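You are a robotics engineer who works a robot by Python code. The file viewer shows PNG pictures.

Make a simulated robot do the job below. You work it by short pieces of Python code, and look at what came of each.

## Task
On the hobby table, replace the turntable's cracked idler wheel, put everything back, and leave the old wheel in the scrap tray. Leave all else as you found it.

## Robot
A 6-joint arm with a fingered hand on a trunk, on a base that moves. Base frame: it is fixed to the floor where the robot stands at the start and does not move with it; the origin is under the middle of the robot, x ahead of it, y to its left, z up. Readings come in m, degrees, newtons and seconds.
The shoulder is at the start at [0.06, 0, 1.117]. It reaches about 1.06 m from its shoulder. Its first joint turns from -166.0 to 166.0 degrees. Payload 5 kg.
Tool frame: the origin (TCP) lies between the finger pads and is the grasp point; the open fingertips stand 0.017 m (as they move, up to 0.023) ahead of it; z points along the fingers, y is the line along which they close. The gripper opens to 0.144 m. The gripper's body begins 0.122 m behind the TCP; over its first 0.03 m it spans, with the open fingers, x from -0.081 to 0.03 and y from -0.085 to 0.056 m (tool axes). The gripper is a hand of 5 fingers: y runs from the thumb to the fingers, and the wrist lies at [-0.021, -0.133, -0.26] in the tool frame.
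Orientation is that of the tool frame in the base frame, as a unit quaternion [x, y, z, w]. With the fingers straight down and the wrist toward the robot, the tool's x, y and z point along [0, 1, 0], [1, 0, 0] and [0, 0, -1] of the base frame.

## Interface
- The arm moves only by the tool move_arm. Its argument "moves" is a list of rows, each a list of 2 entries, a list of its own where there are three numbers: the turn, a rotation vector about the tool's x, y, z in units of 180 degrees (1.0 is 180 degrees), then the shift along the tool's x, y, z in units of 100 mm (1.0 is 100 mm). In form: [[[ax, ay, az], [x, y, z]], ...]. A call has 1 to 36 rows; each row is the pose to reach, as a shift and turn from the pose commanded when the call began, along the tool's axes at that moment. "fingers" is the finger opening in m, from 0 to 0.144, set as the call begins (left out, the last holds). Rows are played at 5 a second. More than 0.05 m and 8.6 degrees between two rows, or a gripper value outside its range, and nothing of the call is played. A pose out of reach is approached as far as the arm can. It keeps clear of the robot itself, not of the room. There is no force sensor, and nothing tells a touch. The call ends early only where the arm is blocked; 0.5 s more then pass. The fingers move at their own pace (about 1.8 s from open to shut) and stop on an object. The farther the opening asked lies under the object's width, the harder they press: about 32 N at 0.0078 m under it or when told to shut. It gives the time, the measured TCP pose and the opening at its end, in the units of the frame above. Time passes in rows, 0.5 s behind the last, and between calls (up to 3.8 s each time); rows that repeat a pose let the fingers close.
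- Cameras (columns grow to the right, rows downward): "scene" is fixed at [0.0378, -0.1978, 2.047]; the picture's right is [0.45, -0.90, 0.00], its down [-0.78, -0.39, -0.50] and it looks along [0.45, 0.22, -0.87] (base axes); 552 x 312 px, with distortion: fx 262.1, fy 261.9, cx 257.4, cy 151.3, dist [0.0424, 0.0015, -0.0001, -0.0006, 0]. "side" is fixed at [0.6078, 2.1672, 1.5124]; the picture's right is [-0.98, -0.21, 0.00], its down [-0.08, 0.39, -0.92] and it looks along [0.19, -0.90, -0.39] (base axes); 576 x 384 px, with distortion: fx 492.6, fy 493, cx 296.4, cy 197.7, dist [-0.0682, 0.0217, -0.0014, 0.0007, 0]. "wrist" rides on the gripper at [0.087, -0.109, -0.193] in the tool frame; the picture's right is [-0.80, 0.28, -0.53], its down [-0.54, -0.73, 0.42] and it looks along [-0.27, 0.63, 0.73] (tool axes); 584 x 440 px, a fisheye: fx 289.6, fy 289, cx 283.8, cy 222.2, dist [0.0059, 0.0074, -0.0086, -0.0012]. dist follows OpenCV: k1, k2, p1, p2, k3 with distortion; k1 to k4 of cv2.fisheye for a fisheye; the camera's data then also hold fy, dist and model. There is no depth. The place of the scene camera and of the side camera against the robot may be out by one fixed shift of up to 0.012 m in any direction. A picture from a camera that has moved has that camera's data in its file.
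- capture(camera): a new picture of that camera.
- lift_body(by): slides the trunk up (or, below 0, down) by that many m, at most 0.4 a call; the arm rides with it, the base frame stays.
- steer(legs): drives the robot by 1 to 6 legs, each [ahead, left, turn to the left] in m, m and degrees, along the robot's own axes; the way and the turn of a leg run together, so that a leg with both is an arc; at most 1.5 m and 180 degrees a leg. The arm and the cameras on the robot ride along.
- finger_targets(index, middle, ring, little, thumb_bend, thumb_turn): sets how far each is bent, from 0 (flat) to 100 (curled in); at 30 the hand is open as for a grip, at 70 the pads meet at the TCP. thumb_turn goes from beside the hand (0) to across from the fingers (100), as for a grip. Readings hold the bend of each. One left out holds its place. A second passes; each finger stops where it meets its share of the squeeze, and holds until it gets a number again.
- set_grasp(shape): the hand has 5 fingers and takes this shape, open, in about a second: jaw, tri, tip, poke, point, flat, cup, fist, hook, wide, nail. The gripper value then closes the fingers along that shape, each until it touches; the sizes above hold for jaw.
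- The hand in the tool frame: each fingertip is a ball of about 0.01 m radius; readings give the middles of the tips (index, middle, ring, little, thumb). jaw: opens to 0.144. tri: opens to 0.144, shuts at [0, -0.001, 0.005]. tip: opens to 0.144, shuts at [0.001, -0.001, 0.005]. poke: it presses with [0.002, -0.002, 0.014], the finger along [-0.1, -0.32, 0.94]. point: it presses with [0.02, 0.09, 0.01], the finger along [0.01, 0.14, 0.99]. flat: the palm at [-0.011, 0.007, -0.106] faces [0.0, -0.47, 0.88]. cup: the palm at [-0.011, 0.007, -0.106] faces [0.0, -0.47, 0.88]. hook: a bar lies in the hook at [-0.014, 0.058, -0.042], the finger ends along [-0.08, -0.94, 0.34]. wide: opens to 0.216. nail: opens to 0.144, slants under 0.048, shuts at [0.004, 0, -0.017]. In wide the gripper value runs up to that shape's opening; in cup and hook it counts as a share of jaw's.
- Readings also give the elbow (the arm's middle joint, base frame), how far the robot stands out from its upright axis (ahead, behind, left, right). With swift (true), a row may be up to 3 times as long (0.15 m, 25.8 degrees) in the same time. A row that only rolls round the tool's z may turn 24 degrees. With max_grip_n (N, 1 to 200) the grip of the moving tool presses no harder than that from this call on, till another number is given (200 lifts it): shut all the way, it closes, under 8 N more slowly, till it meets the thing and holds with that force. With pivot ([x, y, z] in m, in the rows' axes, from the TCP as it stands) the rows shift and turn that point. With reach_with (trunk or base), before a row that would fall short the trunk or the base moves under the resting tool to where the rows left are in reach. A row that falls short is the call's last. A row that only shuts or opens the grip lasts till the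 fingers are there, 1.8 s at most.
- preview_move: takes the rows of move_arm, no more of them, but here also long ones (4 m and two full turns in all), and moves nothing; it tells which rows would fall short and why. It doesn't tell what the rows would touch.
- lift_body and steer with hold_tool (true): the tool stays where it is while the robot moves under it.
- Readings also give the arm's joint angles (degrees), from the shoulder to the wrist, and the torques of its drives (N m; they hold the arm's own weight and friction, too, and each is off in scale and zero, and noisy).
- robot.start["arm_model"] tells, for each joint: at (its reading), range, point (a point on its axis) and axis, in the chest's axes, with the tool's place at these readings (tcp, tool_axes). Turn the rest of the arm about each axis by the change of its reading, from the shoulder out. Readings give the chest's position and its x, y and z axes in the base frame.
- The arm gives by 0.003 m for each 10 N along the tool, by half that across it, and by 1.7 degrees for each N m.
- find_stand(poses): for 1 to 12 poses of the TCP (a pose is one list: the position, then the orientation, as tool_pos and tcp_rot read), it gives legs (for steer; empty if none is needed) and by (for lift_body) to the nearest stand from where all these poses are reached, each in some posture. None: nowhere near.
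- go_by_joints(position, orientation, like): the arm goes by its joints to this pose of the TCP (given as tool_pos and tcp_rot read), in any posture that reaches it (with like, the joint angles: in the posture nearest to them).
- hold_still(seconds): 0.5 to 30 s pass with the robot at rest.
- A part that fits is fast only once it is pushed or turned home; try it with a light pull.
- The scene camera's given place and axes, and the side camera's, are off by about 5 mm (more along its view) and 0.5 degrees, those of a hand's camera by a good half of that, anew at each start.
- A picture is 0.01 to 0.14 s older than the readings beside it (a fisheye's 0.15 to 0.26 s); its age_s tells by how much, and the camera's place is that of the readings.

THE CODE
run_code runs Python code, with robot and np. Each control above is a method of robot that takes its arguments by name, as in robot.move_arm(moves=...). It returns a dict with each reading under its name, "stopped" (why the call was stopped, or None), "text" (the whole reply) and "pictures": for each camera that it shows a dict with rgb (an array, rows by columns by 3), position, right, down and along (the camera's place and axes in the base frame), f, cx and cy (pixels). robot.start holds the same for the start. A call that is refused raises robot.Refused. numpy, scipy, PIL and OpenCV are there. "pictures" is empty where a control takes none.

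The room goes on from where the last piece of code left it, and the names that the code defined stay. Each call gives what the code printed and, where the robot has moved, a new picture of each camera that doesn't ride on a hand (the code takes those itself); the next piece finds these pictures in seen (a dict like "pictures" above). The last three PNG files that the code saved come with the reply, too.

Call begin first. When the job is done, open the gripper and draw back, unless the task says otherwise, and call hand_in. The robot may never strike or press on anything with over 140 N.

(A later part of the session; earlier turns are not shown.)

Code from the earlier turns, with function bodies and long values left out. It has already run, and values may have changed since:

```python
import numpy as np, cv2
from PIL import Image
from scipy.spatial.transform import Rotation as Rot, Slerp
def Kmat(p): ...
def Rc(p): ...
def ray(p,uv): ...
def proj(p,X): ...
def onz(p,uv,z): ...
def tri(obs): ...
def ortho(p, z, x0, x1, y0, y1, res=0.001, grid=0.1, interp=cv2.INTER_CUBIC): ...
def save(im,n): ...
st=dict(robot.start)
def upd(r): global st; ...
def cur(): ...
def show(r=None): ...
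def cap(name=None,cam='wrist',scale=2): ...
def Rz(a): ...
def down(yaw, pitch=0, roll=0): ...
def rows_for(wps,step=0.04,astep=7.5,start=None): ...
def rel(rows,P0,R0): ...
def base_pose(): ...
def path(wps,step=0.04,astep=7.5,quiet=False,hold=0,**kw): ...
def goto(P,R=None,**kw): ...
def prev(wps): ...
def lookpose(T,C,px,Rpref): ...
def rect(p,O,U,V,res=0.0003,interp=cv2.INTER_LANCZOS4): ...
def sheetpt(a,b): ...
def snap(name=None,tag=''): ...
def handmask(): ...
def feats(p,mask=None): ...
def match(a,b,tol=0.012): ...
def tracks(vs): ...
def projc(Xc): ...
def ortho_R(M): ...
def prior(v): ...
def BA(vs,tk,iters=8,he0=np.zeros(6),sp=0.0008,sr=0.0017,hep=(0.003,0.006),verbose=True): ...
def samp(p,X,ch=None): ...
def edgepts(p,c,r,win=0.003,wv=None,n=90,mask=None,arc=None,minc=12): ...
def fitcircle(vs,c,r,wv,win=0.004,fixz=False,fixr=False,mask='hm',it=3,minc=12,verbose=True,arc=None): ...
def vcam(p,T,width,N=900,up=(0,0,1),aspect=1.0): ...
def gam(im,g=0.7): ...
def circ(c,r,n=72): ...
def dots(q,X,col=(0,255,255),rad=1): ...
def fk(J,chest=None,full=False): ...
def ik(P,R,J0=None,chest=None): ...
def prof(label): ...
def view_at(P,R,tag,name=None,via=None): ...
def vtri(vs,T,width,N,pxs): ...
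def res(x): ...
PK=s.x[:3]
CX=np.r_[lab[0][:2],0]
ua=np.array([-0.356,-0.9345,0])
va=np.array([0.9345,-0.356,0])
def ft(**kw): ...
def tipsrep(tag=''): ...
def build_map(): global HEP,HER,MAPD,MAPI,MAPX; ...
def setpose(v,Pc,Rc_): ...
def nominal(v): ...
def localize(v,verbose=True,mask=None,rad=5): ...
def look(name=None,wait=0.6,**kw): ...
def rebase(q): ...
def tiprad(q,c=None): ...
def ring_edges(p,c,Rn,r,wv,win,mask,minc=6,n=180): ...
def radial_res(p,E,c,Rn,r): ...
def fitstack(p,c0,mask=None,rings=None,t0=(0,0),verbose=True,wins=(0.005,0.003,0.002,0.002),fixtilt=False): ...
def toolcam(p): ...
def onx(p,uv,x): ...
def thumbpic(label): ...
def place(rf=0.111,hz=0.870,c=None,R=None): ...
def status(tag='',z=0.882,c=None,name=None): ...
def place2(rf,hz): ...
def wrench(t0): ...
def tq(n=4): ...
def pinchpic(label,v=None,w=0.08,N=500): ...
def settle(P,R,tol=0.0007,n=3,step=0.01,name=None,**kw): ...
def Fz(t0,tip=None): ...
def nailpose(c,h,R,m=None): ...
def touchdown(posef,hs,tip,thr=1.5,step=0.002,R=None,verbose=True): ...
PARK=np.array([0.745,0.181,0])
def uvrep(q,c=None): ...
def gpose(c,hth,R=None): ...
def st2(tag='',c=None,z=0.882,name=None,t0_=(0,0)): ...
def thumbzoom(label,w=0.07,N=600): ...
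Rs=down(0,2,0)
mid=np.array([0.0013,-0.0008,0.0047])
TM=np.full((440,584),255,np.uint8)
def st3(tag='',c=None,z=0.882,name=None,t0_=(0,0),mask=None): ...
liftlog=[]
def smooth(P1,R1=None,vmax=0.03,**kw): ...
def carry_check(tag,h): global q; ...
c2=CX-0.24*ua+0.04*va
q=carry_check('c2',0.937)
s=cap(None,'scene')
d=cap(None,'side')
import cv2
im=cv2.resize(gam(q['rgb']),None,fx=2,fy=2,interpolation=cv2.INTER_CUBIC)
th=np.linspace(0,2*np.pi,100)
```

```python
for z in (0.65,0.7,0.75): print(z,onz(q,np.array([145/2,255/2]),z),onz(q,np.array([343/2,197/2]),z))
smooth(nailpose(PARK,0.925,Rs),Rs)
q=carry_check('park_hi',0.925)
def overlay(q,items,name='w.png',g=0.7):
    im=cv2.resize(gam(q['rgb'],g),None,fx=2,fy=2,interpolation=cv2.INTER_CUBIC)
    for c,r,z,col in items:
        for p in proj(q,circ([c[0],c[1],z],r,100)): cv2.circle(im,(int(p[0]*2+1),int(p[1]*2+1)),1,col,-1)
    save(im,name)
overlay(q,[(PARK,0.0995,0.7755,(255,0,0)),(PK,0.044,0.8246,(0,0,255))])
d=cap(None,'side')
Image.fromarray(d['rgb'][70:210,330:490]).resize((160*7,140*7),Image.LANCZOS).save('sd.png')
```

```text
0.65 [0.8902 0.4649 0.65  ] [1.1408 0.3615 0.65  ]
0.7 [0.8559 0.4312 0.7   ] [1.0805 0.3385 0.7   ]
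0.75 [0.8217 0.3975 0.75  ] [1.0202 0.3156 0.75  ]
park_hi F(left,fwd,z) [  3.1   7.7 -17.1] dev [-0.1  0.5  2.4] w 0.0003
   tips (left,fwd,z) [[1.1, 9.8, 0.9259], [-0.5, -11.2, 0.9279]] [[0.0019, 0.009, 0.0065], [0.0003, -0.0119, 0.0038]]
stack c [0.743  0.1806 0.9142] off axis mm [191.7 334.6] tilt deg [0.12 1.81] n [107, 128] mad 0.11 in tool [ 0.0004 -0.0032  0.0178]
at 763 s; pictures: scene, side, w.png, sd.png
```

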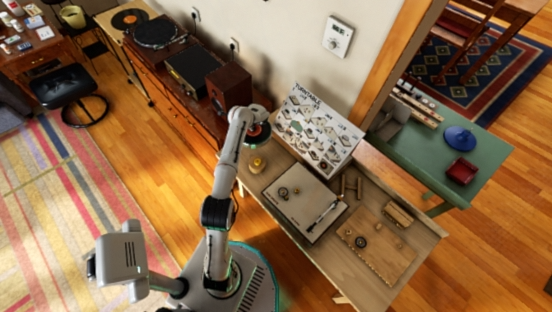

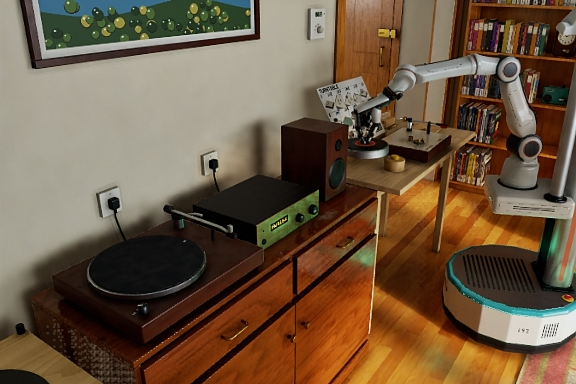

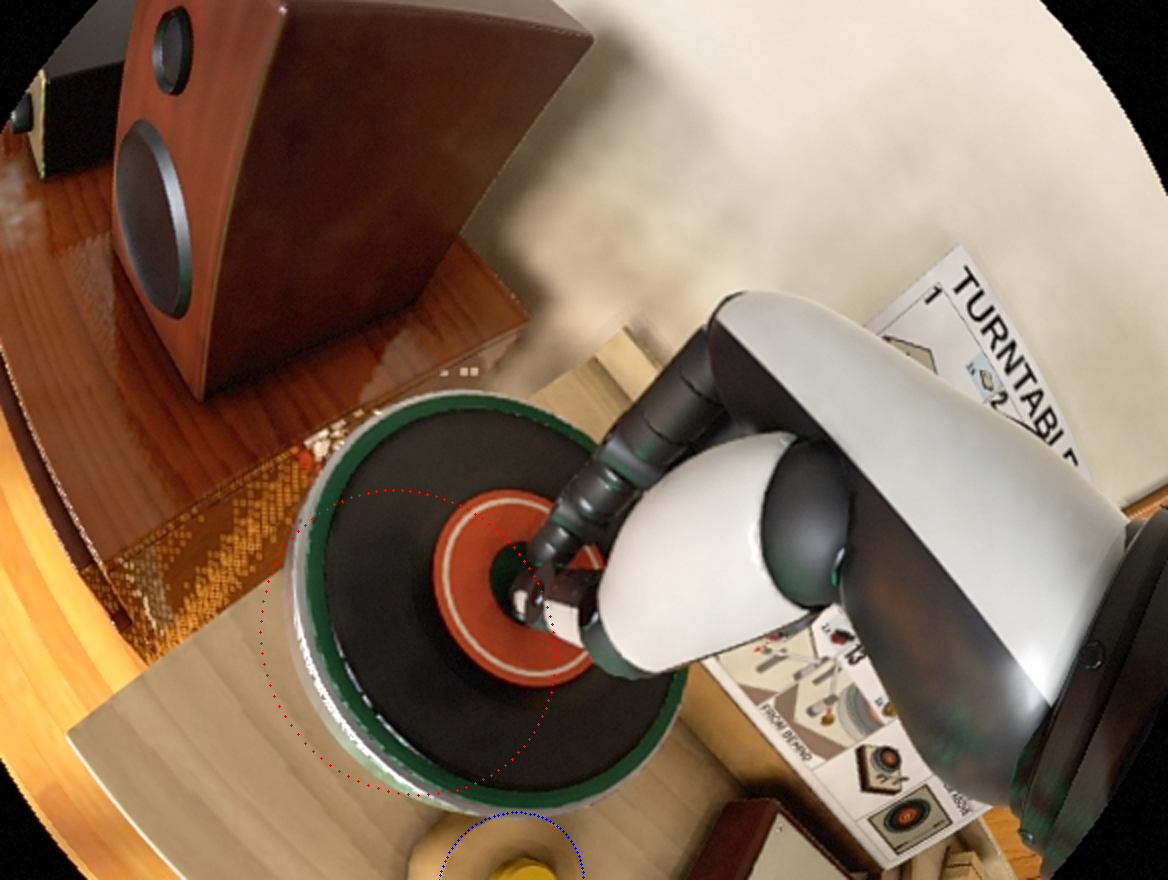

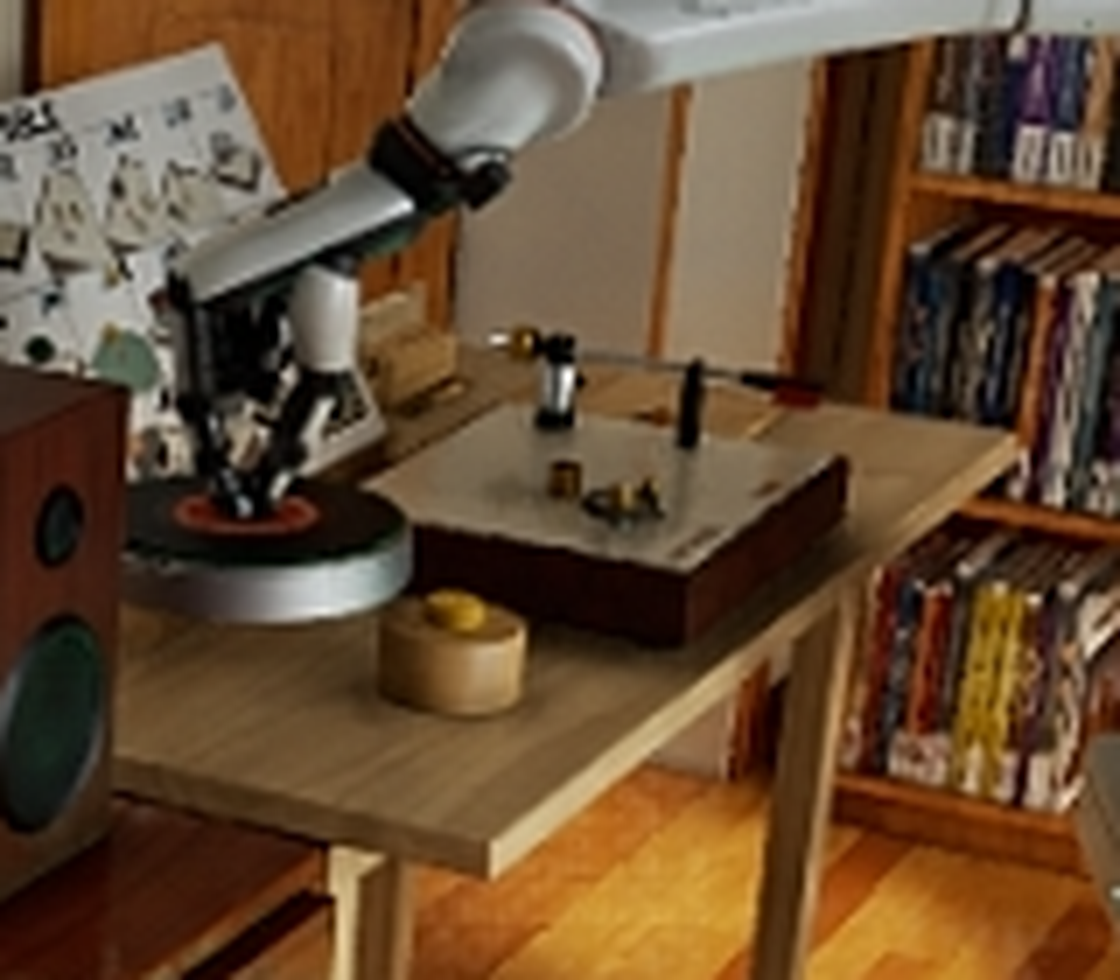

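```python
for h in (0.89,0.875,0.86,0.842):
    smooth(nailpose(PARK,h,Rs),Rs,vmax=0.02)
    q=carry_check('h%.3f'%h,h)
    if np.abs(np.degrees(q['stack'][3:])-[0.1,1.8]).max()>0.9: print('tilt changed'); break
overlay(q,[(PARK,0.0995,0.7755,(255,0,0)),(PK,0.044,0.8246,(0,0,255))])
d=cap(None,'side')
Image.fromarray(d['rgb'][70:210,330:490]).resize((160*7,140*7),Image.LANCZOS).save('sd.png')
```

```text
h0.890 F(left,fwd,z) [  3.1   8.5 -17.7] dev [-0.   0.9  2.6] w 0.0003
   tips (left,fwd,z) [[1.5, 9.8, 0.8912], [-0.1, -11.2, 0.8931]] [[0.0019, 0.009, 0.0065], [0.0003, -0.0119, 0.0038]]
stack c [0.7431 0.181  0.8794] off axis mm [191.8 335. ] tilt deg [0.29 1.6 ] n [107, 128] mad 0.11 in tool [ 0.0004 -0.0032  0.0179]
h0.875 F(left,fwd,z) [  3.2   8.7 -18. ] dev [0.3 1.2 2.7] w 0.0003
   tips (left,fwd,z) [[1.8, 10.2, 0.8762], [0.2, -10.8, 0.8782]] [[0.0019, 0.009, 0.0065], [0.0003, -0.0119, 0.0038]]
stack c [0.7434 0.1813 0.8643] off axis mm [192.1 335.3] tilt deg [0.55 1.84] n [107, 128] mad 0.11 in tool [ 0.0004 -0.0032  0.018 ]
h0.860 F(left,fwd,z) [  2.8   9.2 -18. ] dev [0.9 0.8 1.7] w 0.0003
   tips (left,fwd,z) [[1.5, 10.8, 0.8602], [-0.2, -10.2, 0.8622]] [[0.0019, 0.009, 0.0065], [0.0003, -0.0119, 0.0038]]
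stack c [0.744  0.1809 0.8484] off axis mm [192.7 334.9] tilt deg [0.38 1.75] n [108, 128] mad 0.12 in tool [ 0.0003 -0.0032  0.0179]
h0.842 F(left,fwd,z) [  3.4  10.3 -18.9] dev [1.5 0.1 2.9] w 0.0003
   tips (left,fwd,z) [[0.7, 11.4, 0.8435], [-1.1, -10.0, 0.8449]] [[0.0019, 0.009, 0.0065], [0.0001, -0.0123, 0.0043]]
stack c [0.7447 0.1798 0.8316] off axis mm [193.4 333.8] tilt deg [0.52 1.8 ] n [108, 128] mad 0.14 in tool [ 0.     -0.0031  0.018 ]
at 775 s; pictures: scene, side, w.png, sd.png
```

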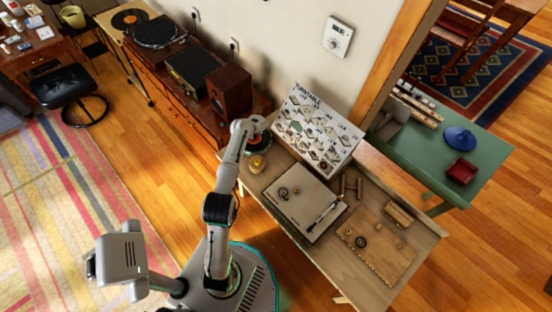

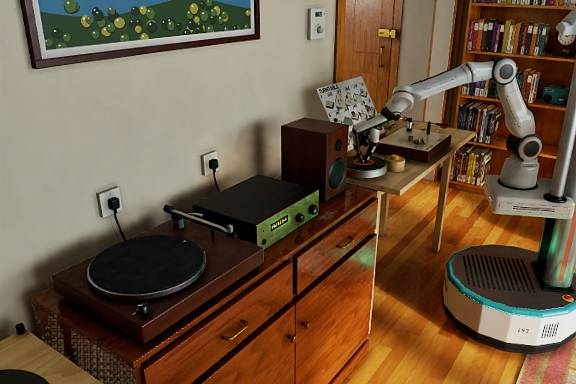

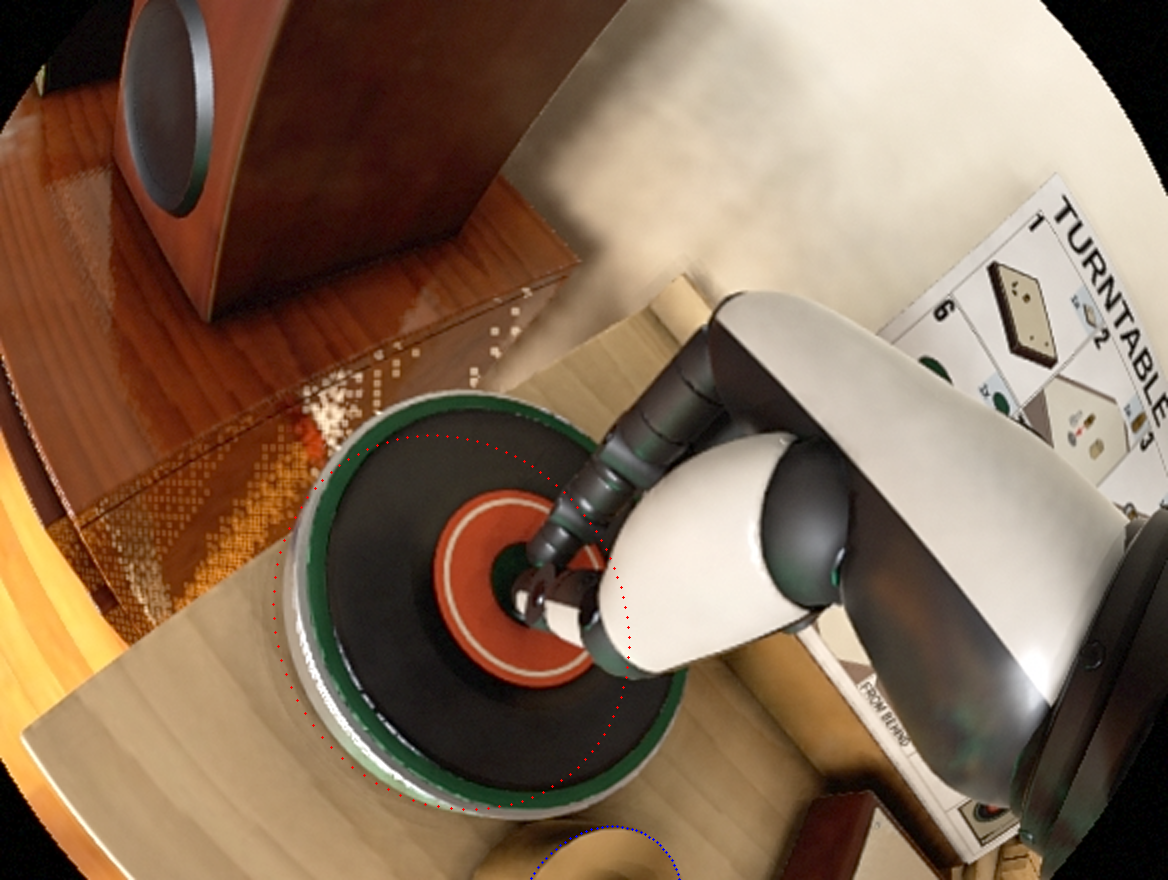

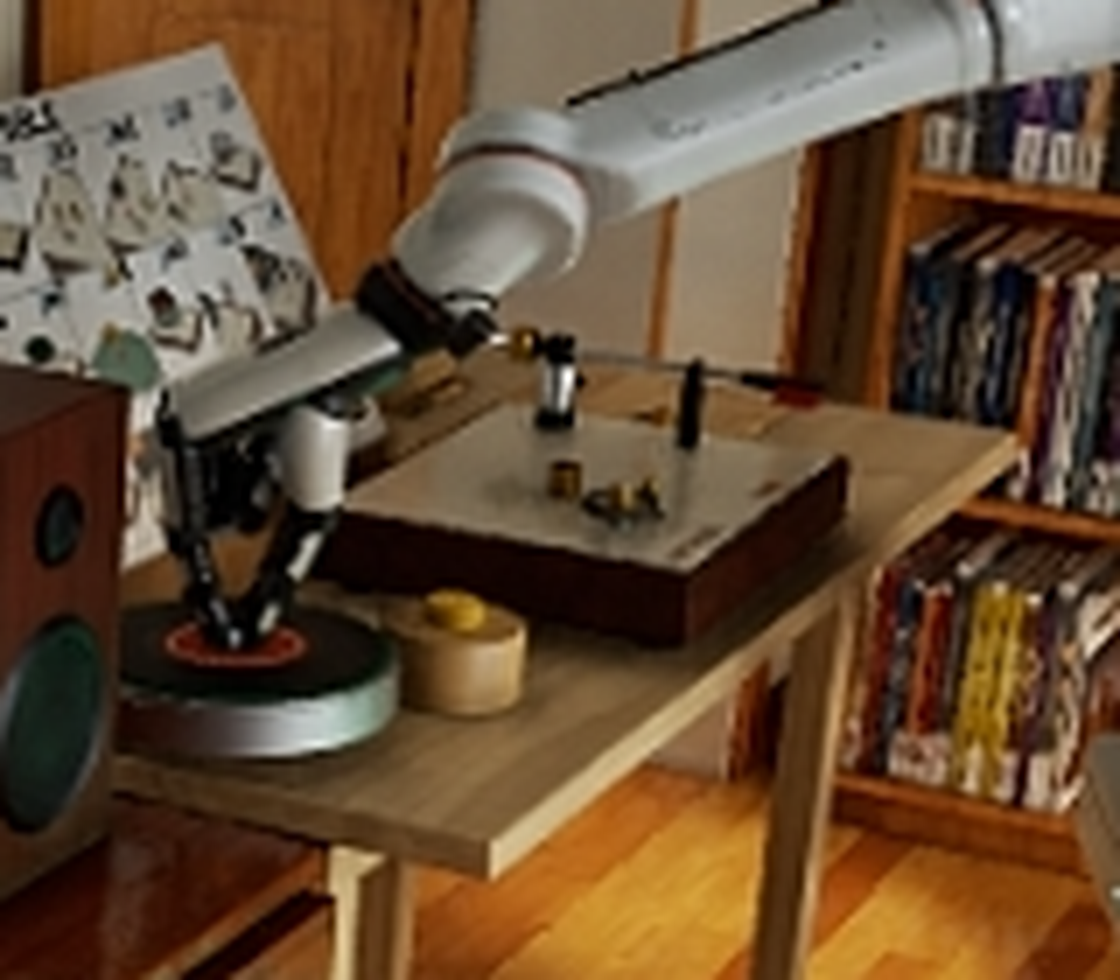

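```python
smooth(nailpose(PARK,0.836,Rs),Rs,vmax=0.01); t0=tq(2)
plog=[]
for h in np.arange(0.834,0.8235,-0.002):
    goto(nailpose(PARK,h,Rs),Rs,step=0.001,quiet=True)
    q=carry_check('h%.3f'%h,h); F=Fz(t0,mid); plog.append((h,q['stack'].copy(),F))
    if F[2]>3: break
overlay(q,[(PARK,0.0995,0.7755,(255,0,0))])
d=cap(None,'side')
Image.fromarray(d['rgb'][70:210,330:490]).resize((160*7,140*7),Image.LANCZOS).save('sd.png')
```

```text
h0.834 F(left,fwd,z) [-0.1 -0.   0. ] dev [-0.   1.2  2.7] w 0.0003
   tips (left,fwd,z) [[1.8, 9.8, 0.8353], [1.1, -11.3, 0.8371]] [[0.0019, 0.009, 0.0065], [0.0012, -0.012, 0.004]]
stack c [0.743  0.1812 0.8234] off axis mm [191.7 335.2] tilt deg [0.73 1.77] n [108, 128] mad 0.13 in tool [ 0.0003 -0.0032  0.018 ]
h0.832 F(left,fwd,z) [ 0.1 -0.1  0.2] dev [0.3 1.1 2.2] w 0.0003
   tips (left,fwd,z) [[1.7, 10.2, 0.8328], [1.0, -10.9, 0.8345]] [[0.0019, 0.009, 0.0065], [0.0012, -0.012, 0.004]]
stack c [0.7434 0.1811 0.8209] off axis mm [192.1 335.1] tilt deg [0.53 1.45] n [108, 128] mad 0.12 in tool [ 0.0002 -0.0032  0.018 ]
h0.830 F(left,fwd,z) [-0.   0.3  0.1] dev [-0.1  0.8  2.3] w 0.0003
   tips (left,fwd,z) [[1.4, 9.8, 0.8309], [0.7, -11.3, 0.8326]] [[0.0019, 0.009, 0.0065], [0.0012, -0.012, 0.004]]
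stack c [0.743  0.1808 0.8189] off axis mm [191.7 334.8] tilt deg [0.64 1.4 ] n [108, 128] mad 0.12 in tool [ 0.0002 -0.0032  0.0181]
h0.828 F(left,fwd,z) [0.3 1.1 1.4] dev [-0.4  1.1  2.7] w 0.0003
   tips (left,fwd,z) [[1.7, 9.5, 0.8293], [1.0, -11.6, 0.831]] [[0.0019, 0.009, 0.0065], [0.0012, -0.012, 0.004]]
stack c [0.7429 0.181  0.8175] off axis mm [191.5 335. ] tilt deg [0.43 0.75] n [107, 128] mad 0.13 in tool [ 0.0002 -0.003   0.0179]
h0.826 F(left,fwd,z) [1.  3.  5.2] dev [0.  0.6 4.2] w 0.0004
   tips (left,fwd,z) [[1.2, 9.9, 0.8287], [0.5, -11.2, 0.8305]] [[0.0019, 0.009, 0.0065], [0.0012, -0.012, 0.004]]
stack c [0.7433 0.1804 0.8173] off axis mm [192.  334.4] tilt deg [0.11 0.7 ] n [107, 128] mad 0.12 in tool [ 0.     -0.003   0.0175]
at 786 s; pictures: scene, side, w.png, sd.png
```

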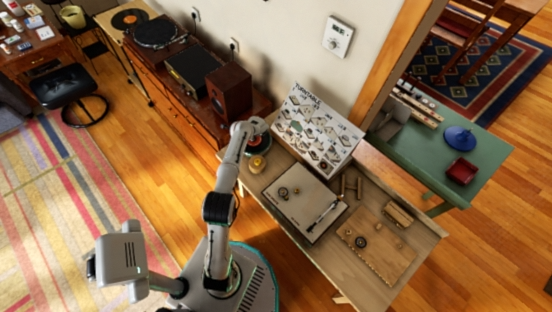

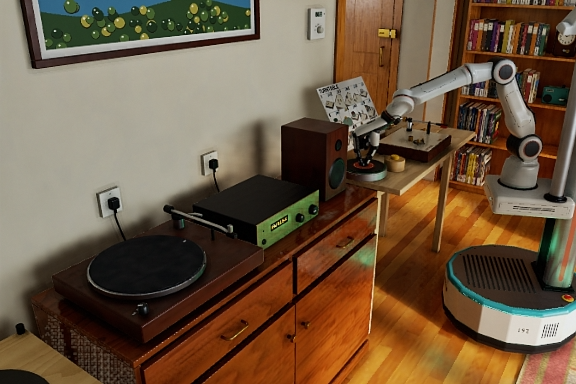

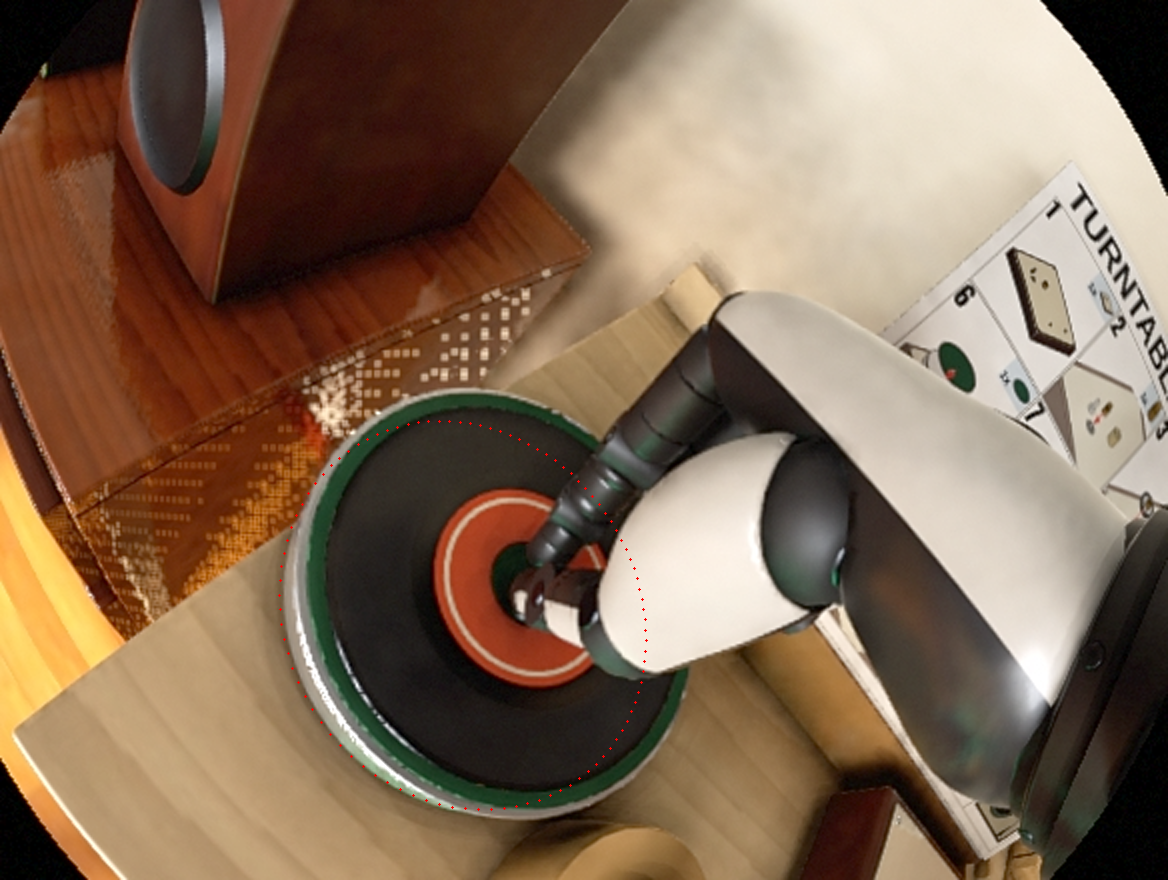

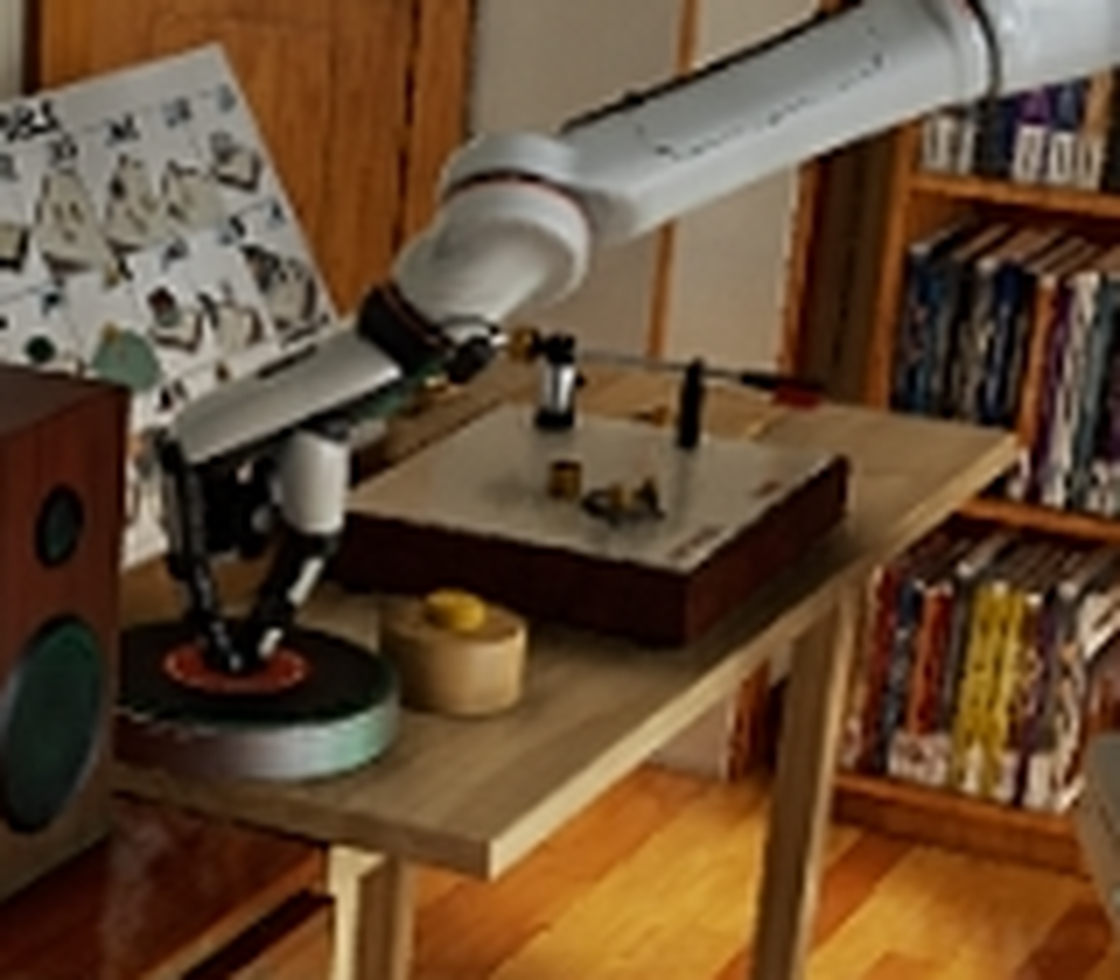

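```python
x=q['stack']; Rn=Rot.from_rotvec([x[3],x[4],0])
S=6; x0,y0,x1,y1=125,250,305,425
im=cv2.resize(gam(q['rgb'],0.8)[y0:y1,x0:x1],None,fx=S,fy=S,interpolation=cv2.INTER_CUBIC)
for dz,col in [(-0.0048,(0,255,0)),(-0.0363,(0,255,255)),(-0.0418,(255,0,0))]:
    P=x[:3]+Rn.apply(circ([0,0,dz],0.0995,120))
    for p in proj(q,P): cv2.circle(im,(int((p[0]-x0+0.5)*S),int((p[1]-y0+0.5)*S)),1,col,-1)
save(im,'w.png')
print(q['position'],q['T'][0])
for l in liftlog: print(l if not isinstance(l,dict) else l.keys())
```

```text
[0.6318 0.2662 1.0225] [0.7457 0.1803 0.8349]
(0.905, array([ 0.5504, -0.1535,  0.8939,  0.0134,  0.0391]), (array([ 0.5534, -0.1545,  0.9109]), Rotation.from_matrix(array([[ 0.0041,  0.9994,  0.0358],
                            [ 1.    , -0.0042,  0.0014],
                            [ 0.0015,  0.0358, -0.9994]]))))
(0.91, array([ 0.5497, -0.1537,  0.8984,  0.0013,  0.0306]), (array([ 0.5525, -0.1544,  0.9154]), Rotation.from_matrix(array([[ 0.0041,  0.9993,  0.0364],
                            [ 1.    , -0.0042,  0.0011],
                            [ 0.0013,  0.0364, -0.9993]]))))
(0.915, array([ 0.5493, -0.1539,  0.9034, -0.0083,  0.0315]), (array([ 0.5521, -0.1545,  0.9205]), Rotation.from_matrix(array([[ 0.0041,  0.9993,  0.0359],
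                            [ 1.    , -0.0041,  0.001 ],
                            [ 0.0012,  0.0359, -0.9994]]))))
(0.92, array([ 0.5496, -0.1531,  0.9074, -0.0068,  0.0237]), (array([ 0.5522, -0.1541,  0.9249]), Rotation.from_matrix(array([[ 0.004 ,  0.9993,  0.0366],
                            [ 1.    , -0.004 ,  0.0012],
                            [ 0.0013,  0.0366, -0.9993]]))))
(0.937, array([ 0.5494, -0.1537,  0.925 , -0.0064,  0.0252]), (array([ 0.5521, -0.1546,  0.9425]), Rotation.from_matrix(array([[ 0.0041,  0.9993,  0.0366],
                            [ 1.    , -0.0042,  0.0011],
                            [ 0.0012,  0.0366, -0.9993]]))))
at 786 s; pictures: w.png
```

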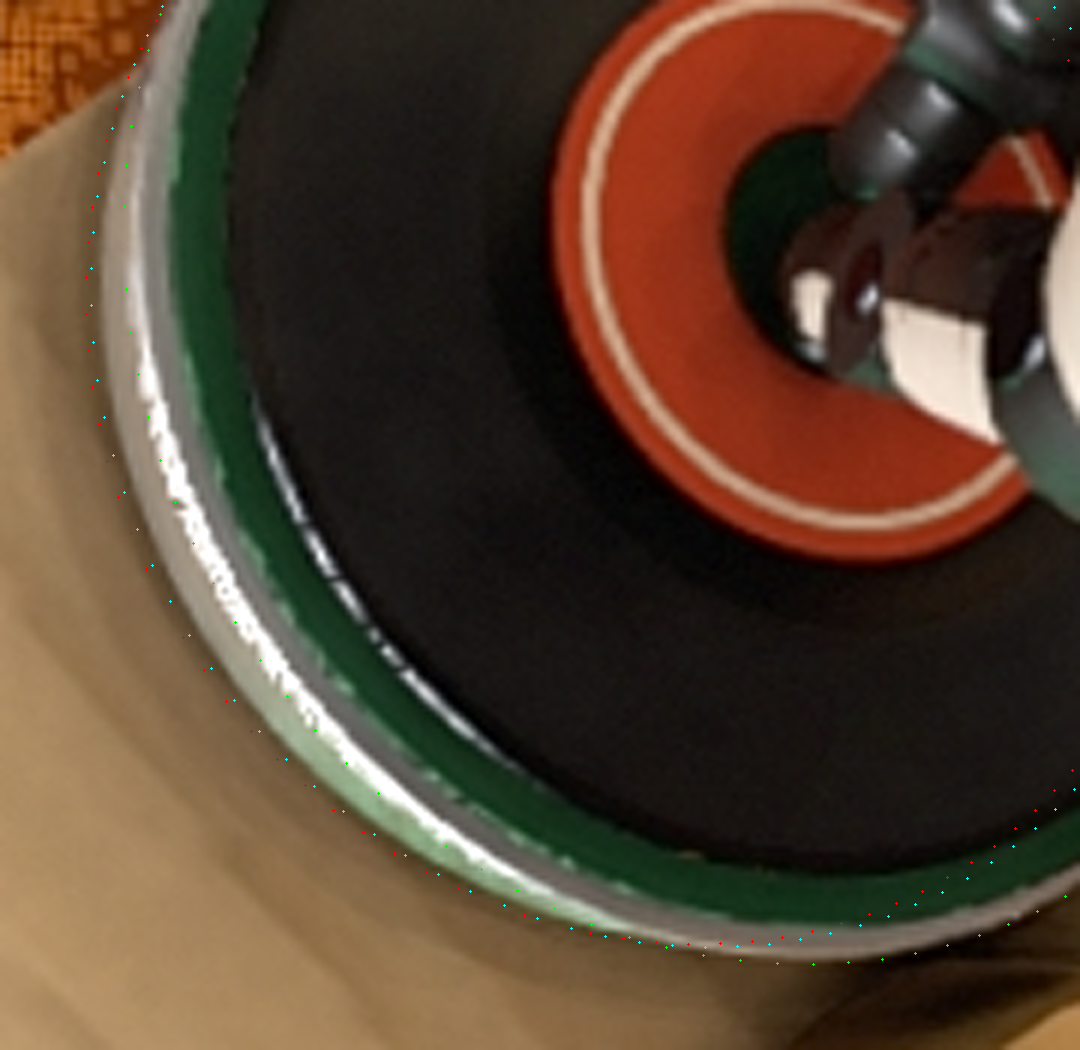

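```python
for dx,dy in [(0.0015,0),(0.003,0),(0,0)]:
    goto(nailpose(PARK+[dx,dy,0],0.826,Rs),Rs,step=0.001,quiet=True)
    q=carry_check('dx%.4f'%dx,0.826)
```

```text
dx0.0015 F(left,fwd,z) [1.4 1.9 6.4] dev [-0.   1.3  4.2] w 0.0004
   tips (left,fwd,z) [[1.9, 9.8, 0.8288], [1.2, -11.2, 0.8305]] [[0.0019, 0.009, 0.0065], [0.0012, -0.012, 0.004]]
stack c [0.7441 0.1811 0.8177] off axis mm [192.8 335.1] tilt deg [0.25 0.75] n [107, 129] mad 0.12 in tool [ 0.0001 -0.0036  0.0171]
dx0.0030 F(left,fwd,z) [0.9 2.6 3.9] dev [0.1 0.5 4.3] w 0.0004
   tips (left,fwd,z) [[2.4, 10.0, 0.8287], [0.5, -11.1, 0.8306]] [[0.0031, 0.009, 0.0066], [0.0012, -0.012, 0.004]]
stack c [0.7462 0.1804 0.8175] off axis mm [194.9 334.4] tilt deg [0.18 0.76] n [108, 128] mad 0.11 in tool [ 0.0002 -0.0032  0.0174]
dx0.0000 F(left,fwd,z) [3.5 2.5 6.3] dev [0.4 2.4 3. ] w 0.0
   tips (left,fwd,z) [[4.0, 4.6, 0.8299], [-1.0, -5.9, 0.8312]] [[0.0029, 0.0035, 0.0039], [-0.0021, -0.007, 0.0023]]
stack c [0.7429 0.1807 0.8185] off axis mm [191.5 334.8] tilt deg [-6.58 -2.99] n [25, 116] mad 0.48 in tool [-0.0014 -0.0037  0.0151]
at 791 s; pictures: scene, side
```

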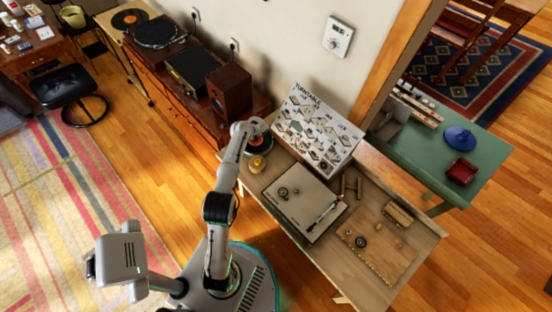

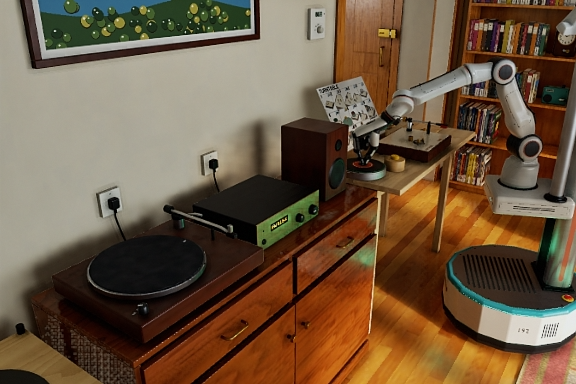

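```python
q=look(verbose=True)
overlay(q,[(PARK,0.0995,0.7755,(255,0,0))])
d=cap(None,'side')
Image.fromarray(d['rgb'][120:210,335:435]).resize((100*10,90*10),Image.LANCZOS).save('sd.png')
x=fitstack(q,np.array([0.743,0.1807,0.8185]),mask=TM,t0=np.radians([-6.5,-3]),wins=(0.01,0.006,0.003,0.002,0.002))
print(st['fingertips'])
```

```text
loc n 25 inl 16 med 0.56 shift mm [-0.4 -0.1 -0. ] tcp [0.7458 0.1821 0.8337] vs cmd mm [0.2 2.4 2.9] deg [ 0.15 -0.01 -0.22]
stack c [0.742  0.18   0.8178] off axis mm [190.7 334. ] tilt deg [-6.2  -3.78] n [23, 113] mad 0.46 in tool [-0.0022 -0.0043  0.0157]
[[0.0029, 0.0035, 0.0039], [-0.0119, -0.0031, -0.0836], [-0.0358, -0.006, -0.093], [-0.052, -0.0078, -0.0996], [-0.0021, -0.007, 0.0023]]
at 791 s; pictures: scene, side, w.png, sd.png
```

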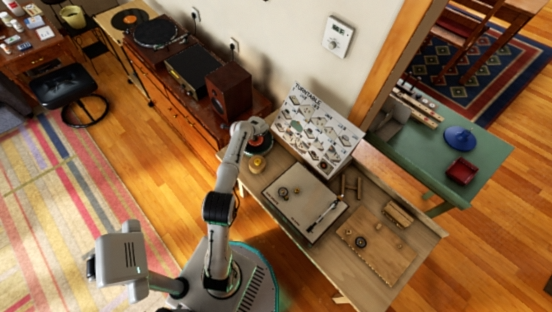

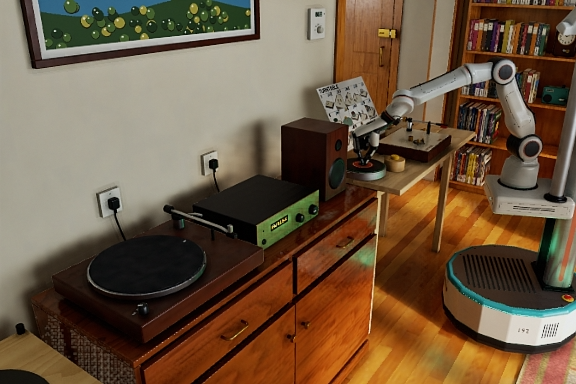

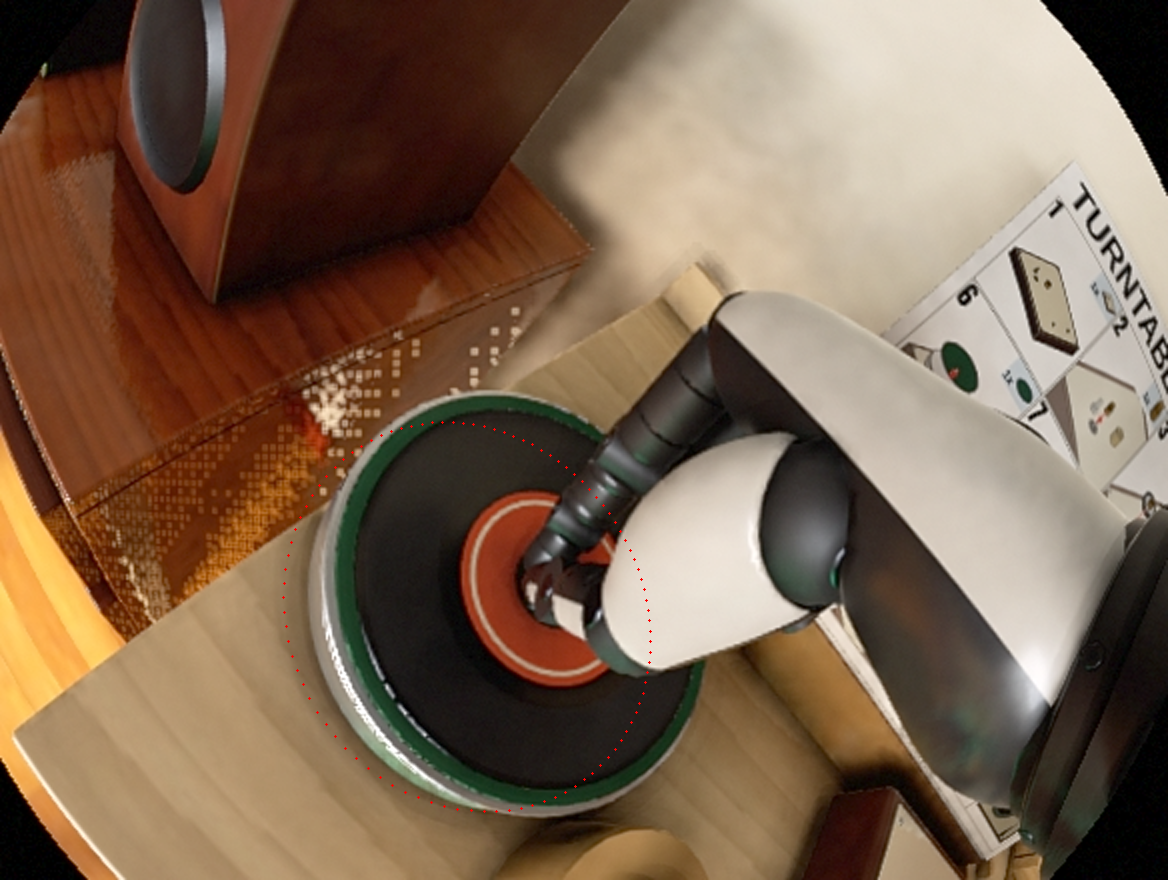

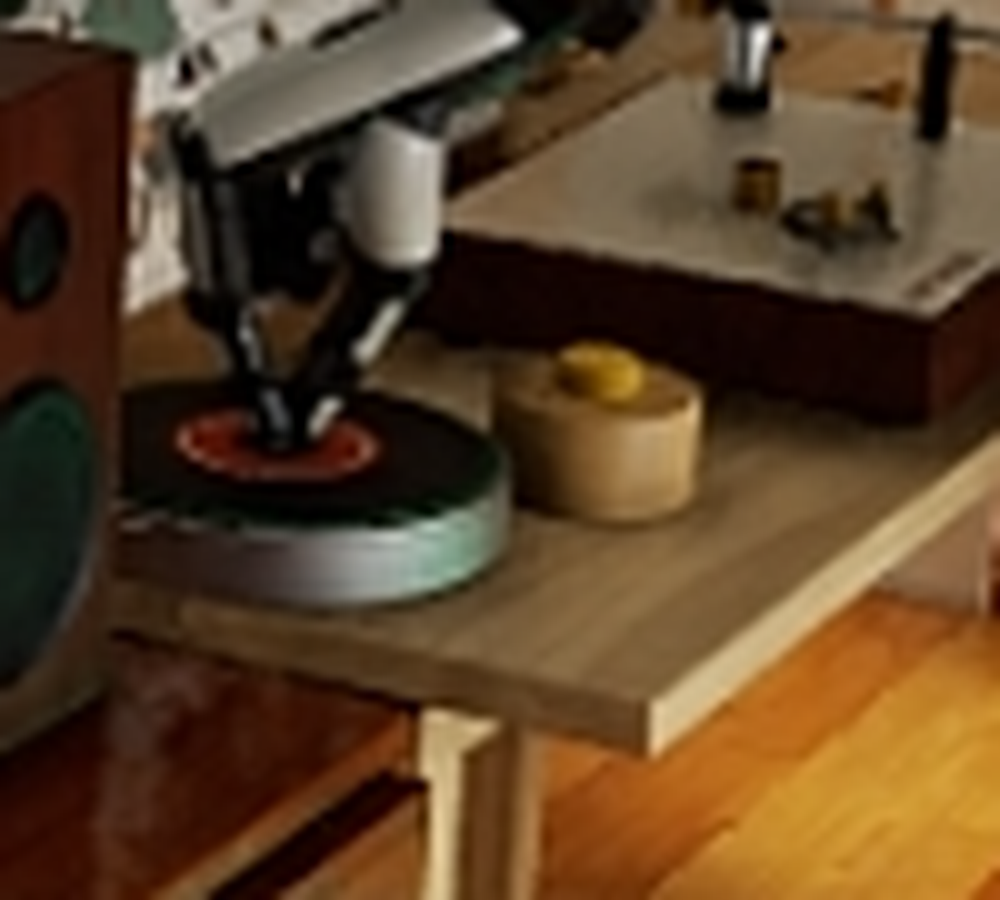

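```python
P,R=base_pose()
goto(P+[0,0.001,0.004],R,step=0.002,quiet=True,max_grip_n=3,fingers=0.0)
goto(P+[0,0.002,0.04],R,step=0.004,quiet=True)
goto(P+[0,0.002,0.06],R,step=0.01,quiet=True,fingers=0.014)
q=look()
overlay(q,[])
```

```text
loc n 67 inl 44 med 0.47 shift mm [-0.4 -0.8  0.1] tcp [0.7461 0.1825 0.893 ] vs cmd mm [0.4 0.8 2.3] deg [ 0.01 -0.02 -0.12]
at 796 s; pictures: scene, side, w.png
```

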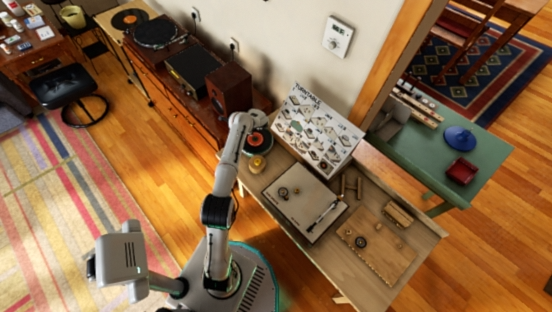

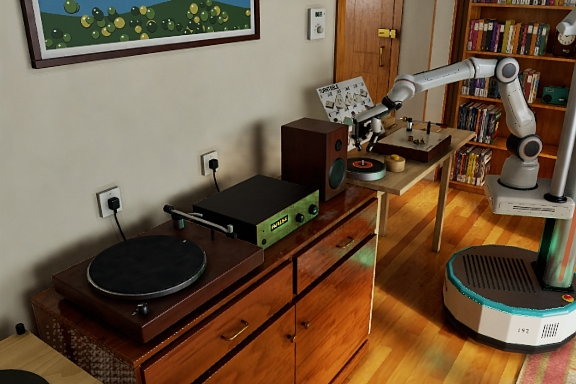

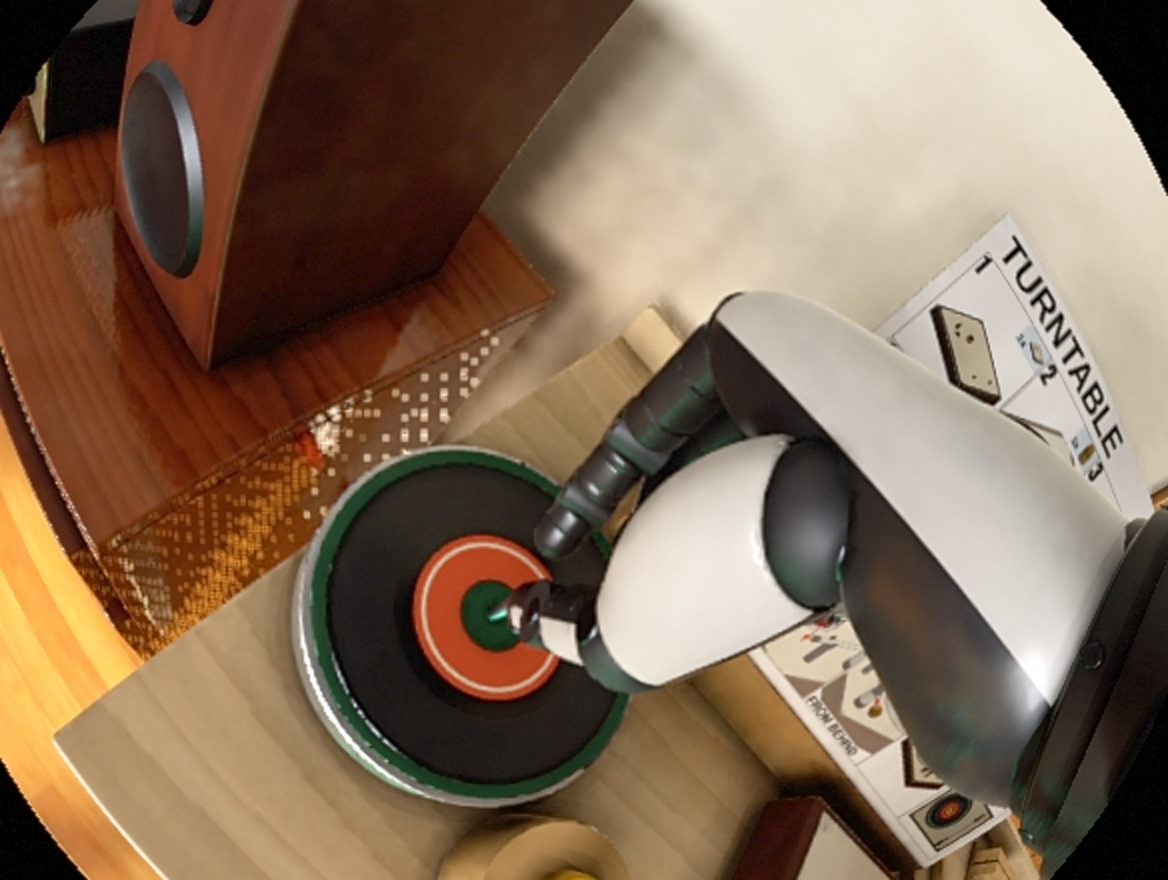

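```python
pk=[q]
P,R=base_pose()
for dP in ([0.0,-0.05,0.02],[-0.02,-0.12,0.02]):
    goto(P+dP,R,step=0.02,quiet=True); pk.append(look())
ims=[]
for v in pk:
    x=fitstack(v,np.array([0.742,0.166,0.8172]),mask=TM,t0=(0,0),wins=(0.008,0.005,0.003,0.002,0.002))
    vv=vcam(v,[0.743,0.166,0.822],0.07,500); vv['rgb']=gam(vv['rgb'],0.6); v['vv']=vv; ims.append(vv['rgb'])
save(np.hstack(ims),'z.png'); overlay(pk[-1],[])
```

```text
loc n 118 inl 76 med 0.45 shift mm [-0.2  0.1  0.1] tcp [0.7463 0.1323 0.9132] vs cmd mm [0.7 0.6 2.4] deg [ 0.26 -0.11 -0.05]
loc n 164 inl 99 med 0.58 shift mm [-0.4 -0.8 -0.2] tcp [0.7258 0.0634 0.9121] vs cmd mm [0.2 1.7 1.4] deg [ 0.23 -0.16 -0.03]
stack c [0.748  0.1718 0.8171] off axis mm [196.7 325.9] tilt deg [0.32 0.16] n [126, 133] mad 0.12 in tool [-0.0107 -0.0007  0.0759]
stack c [0.7424 0.1693 0.8296] off axis mm [191.1 323.3] tilt deg [3.32 3.11] n [128, 140] mad 0.64 in tool [ 0.0366 -0.0071  0.0835]
stack c [0.7416 0.1651 0.8262] off axis mm [190.3 319.1] tilt deg [5.29 0.84] n [110, 156] mad 0.52 in tool [0.1013 0.0124 0.0869]
at 800 s; pictures: scene, side, z.png, w.png
```

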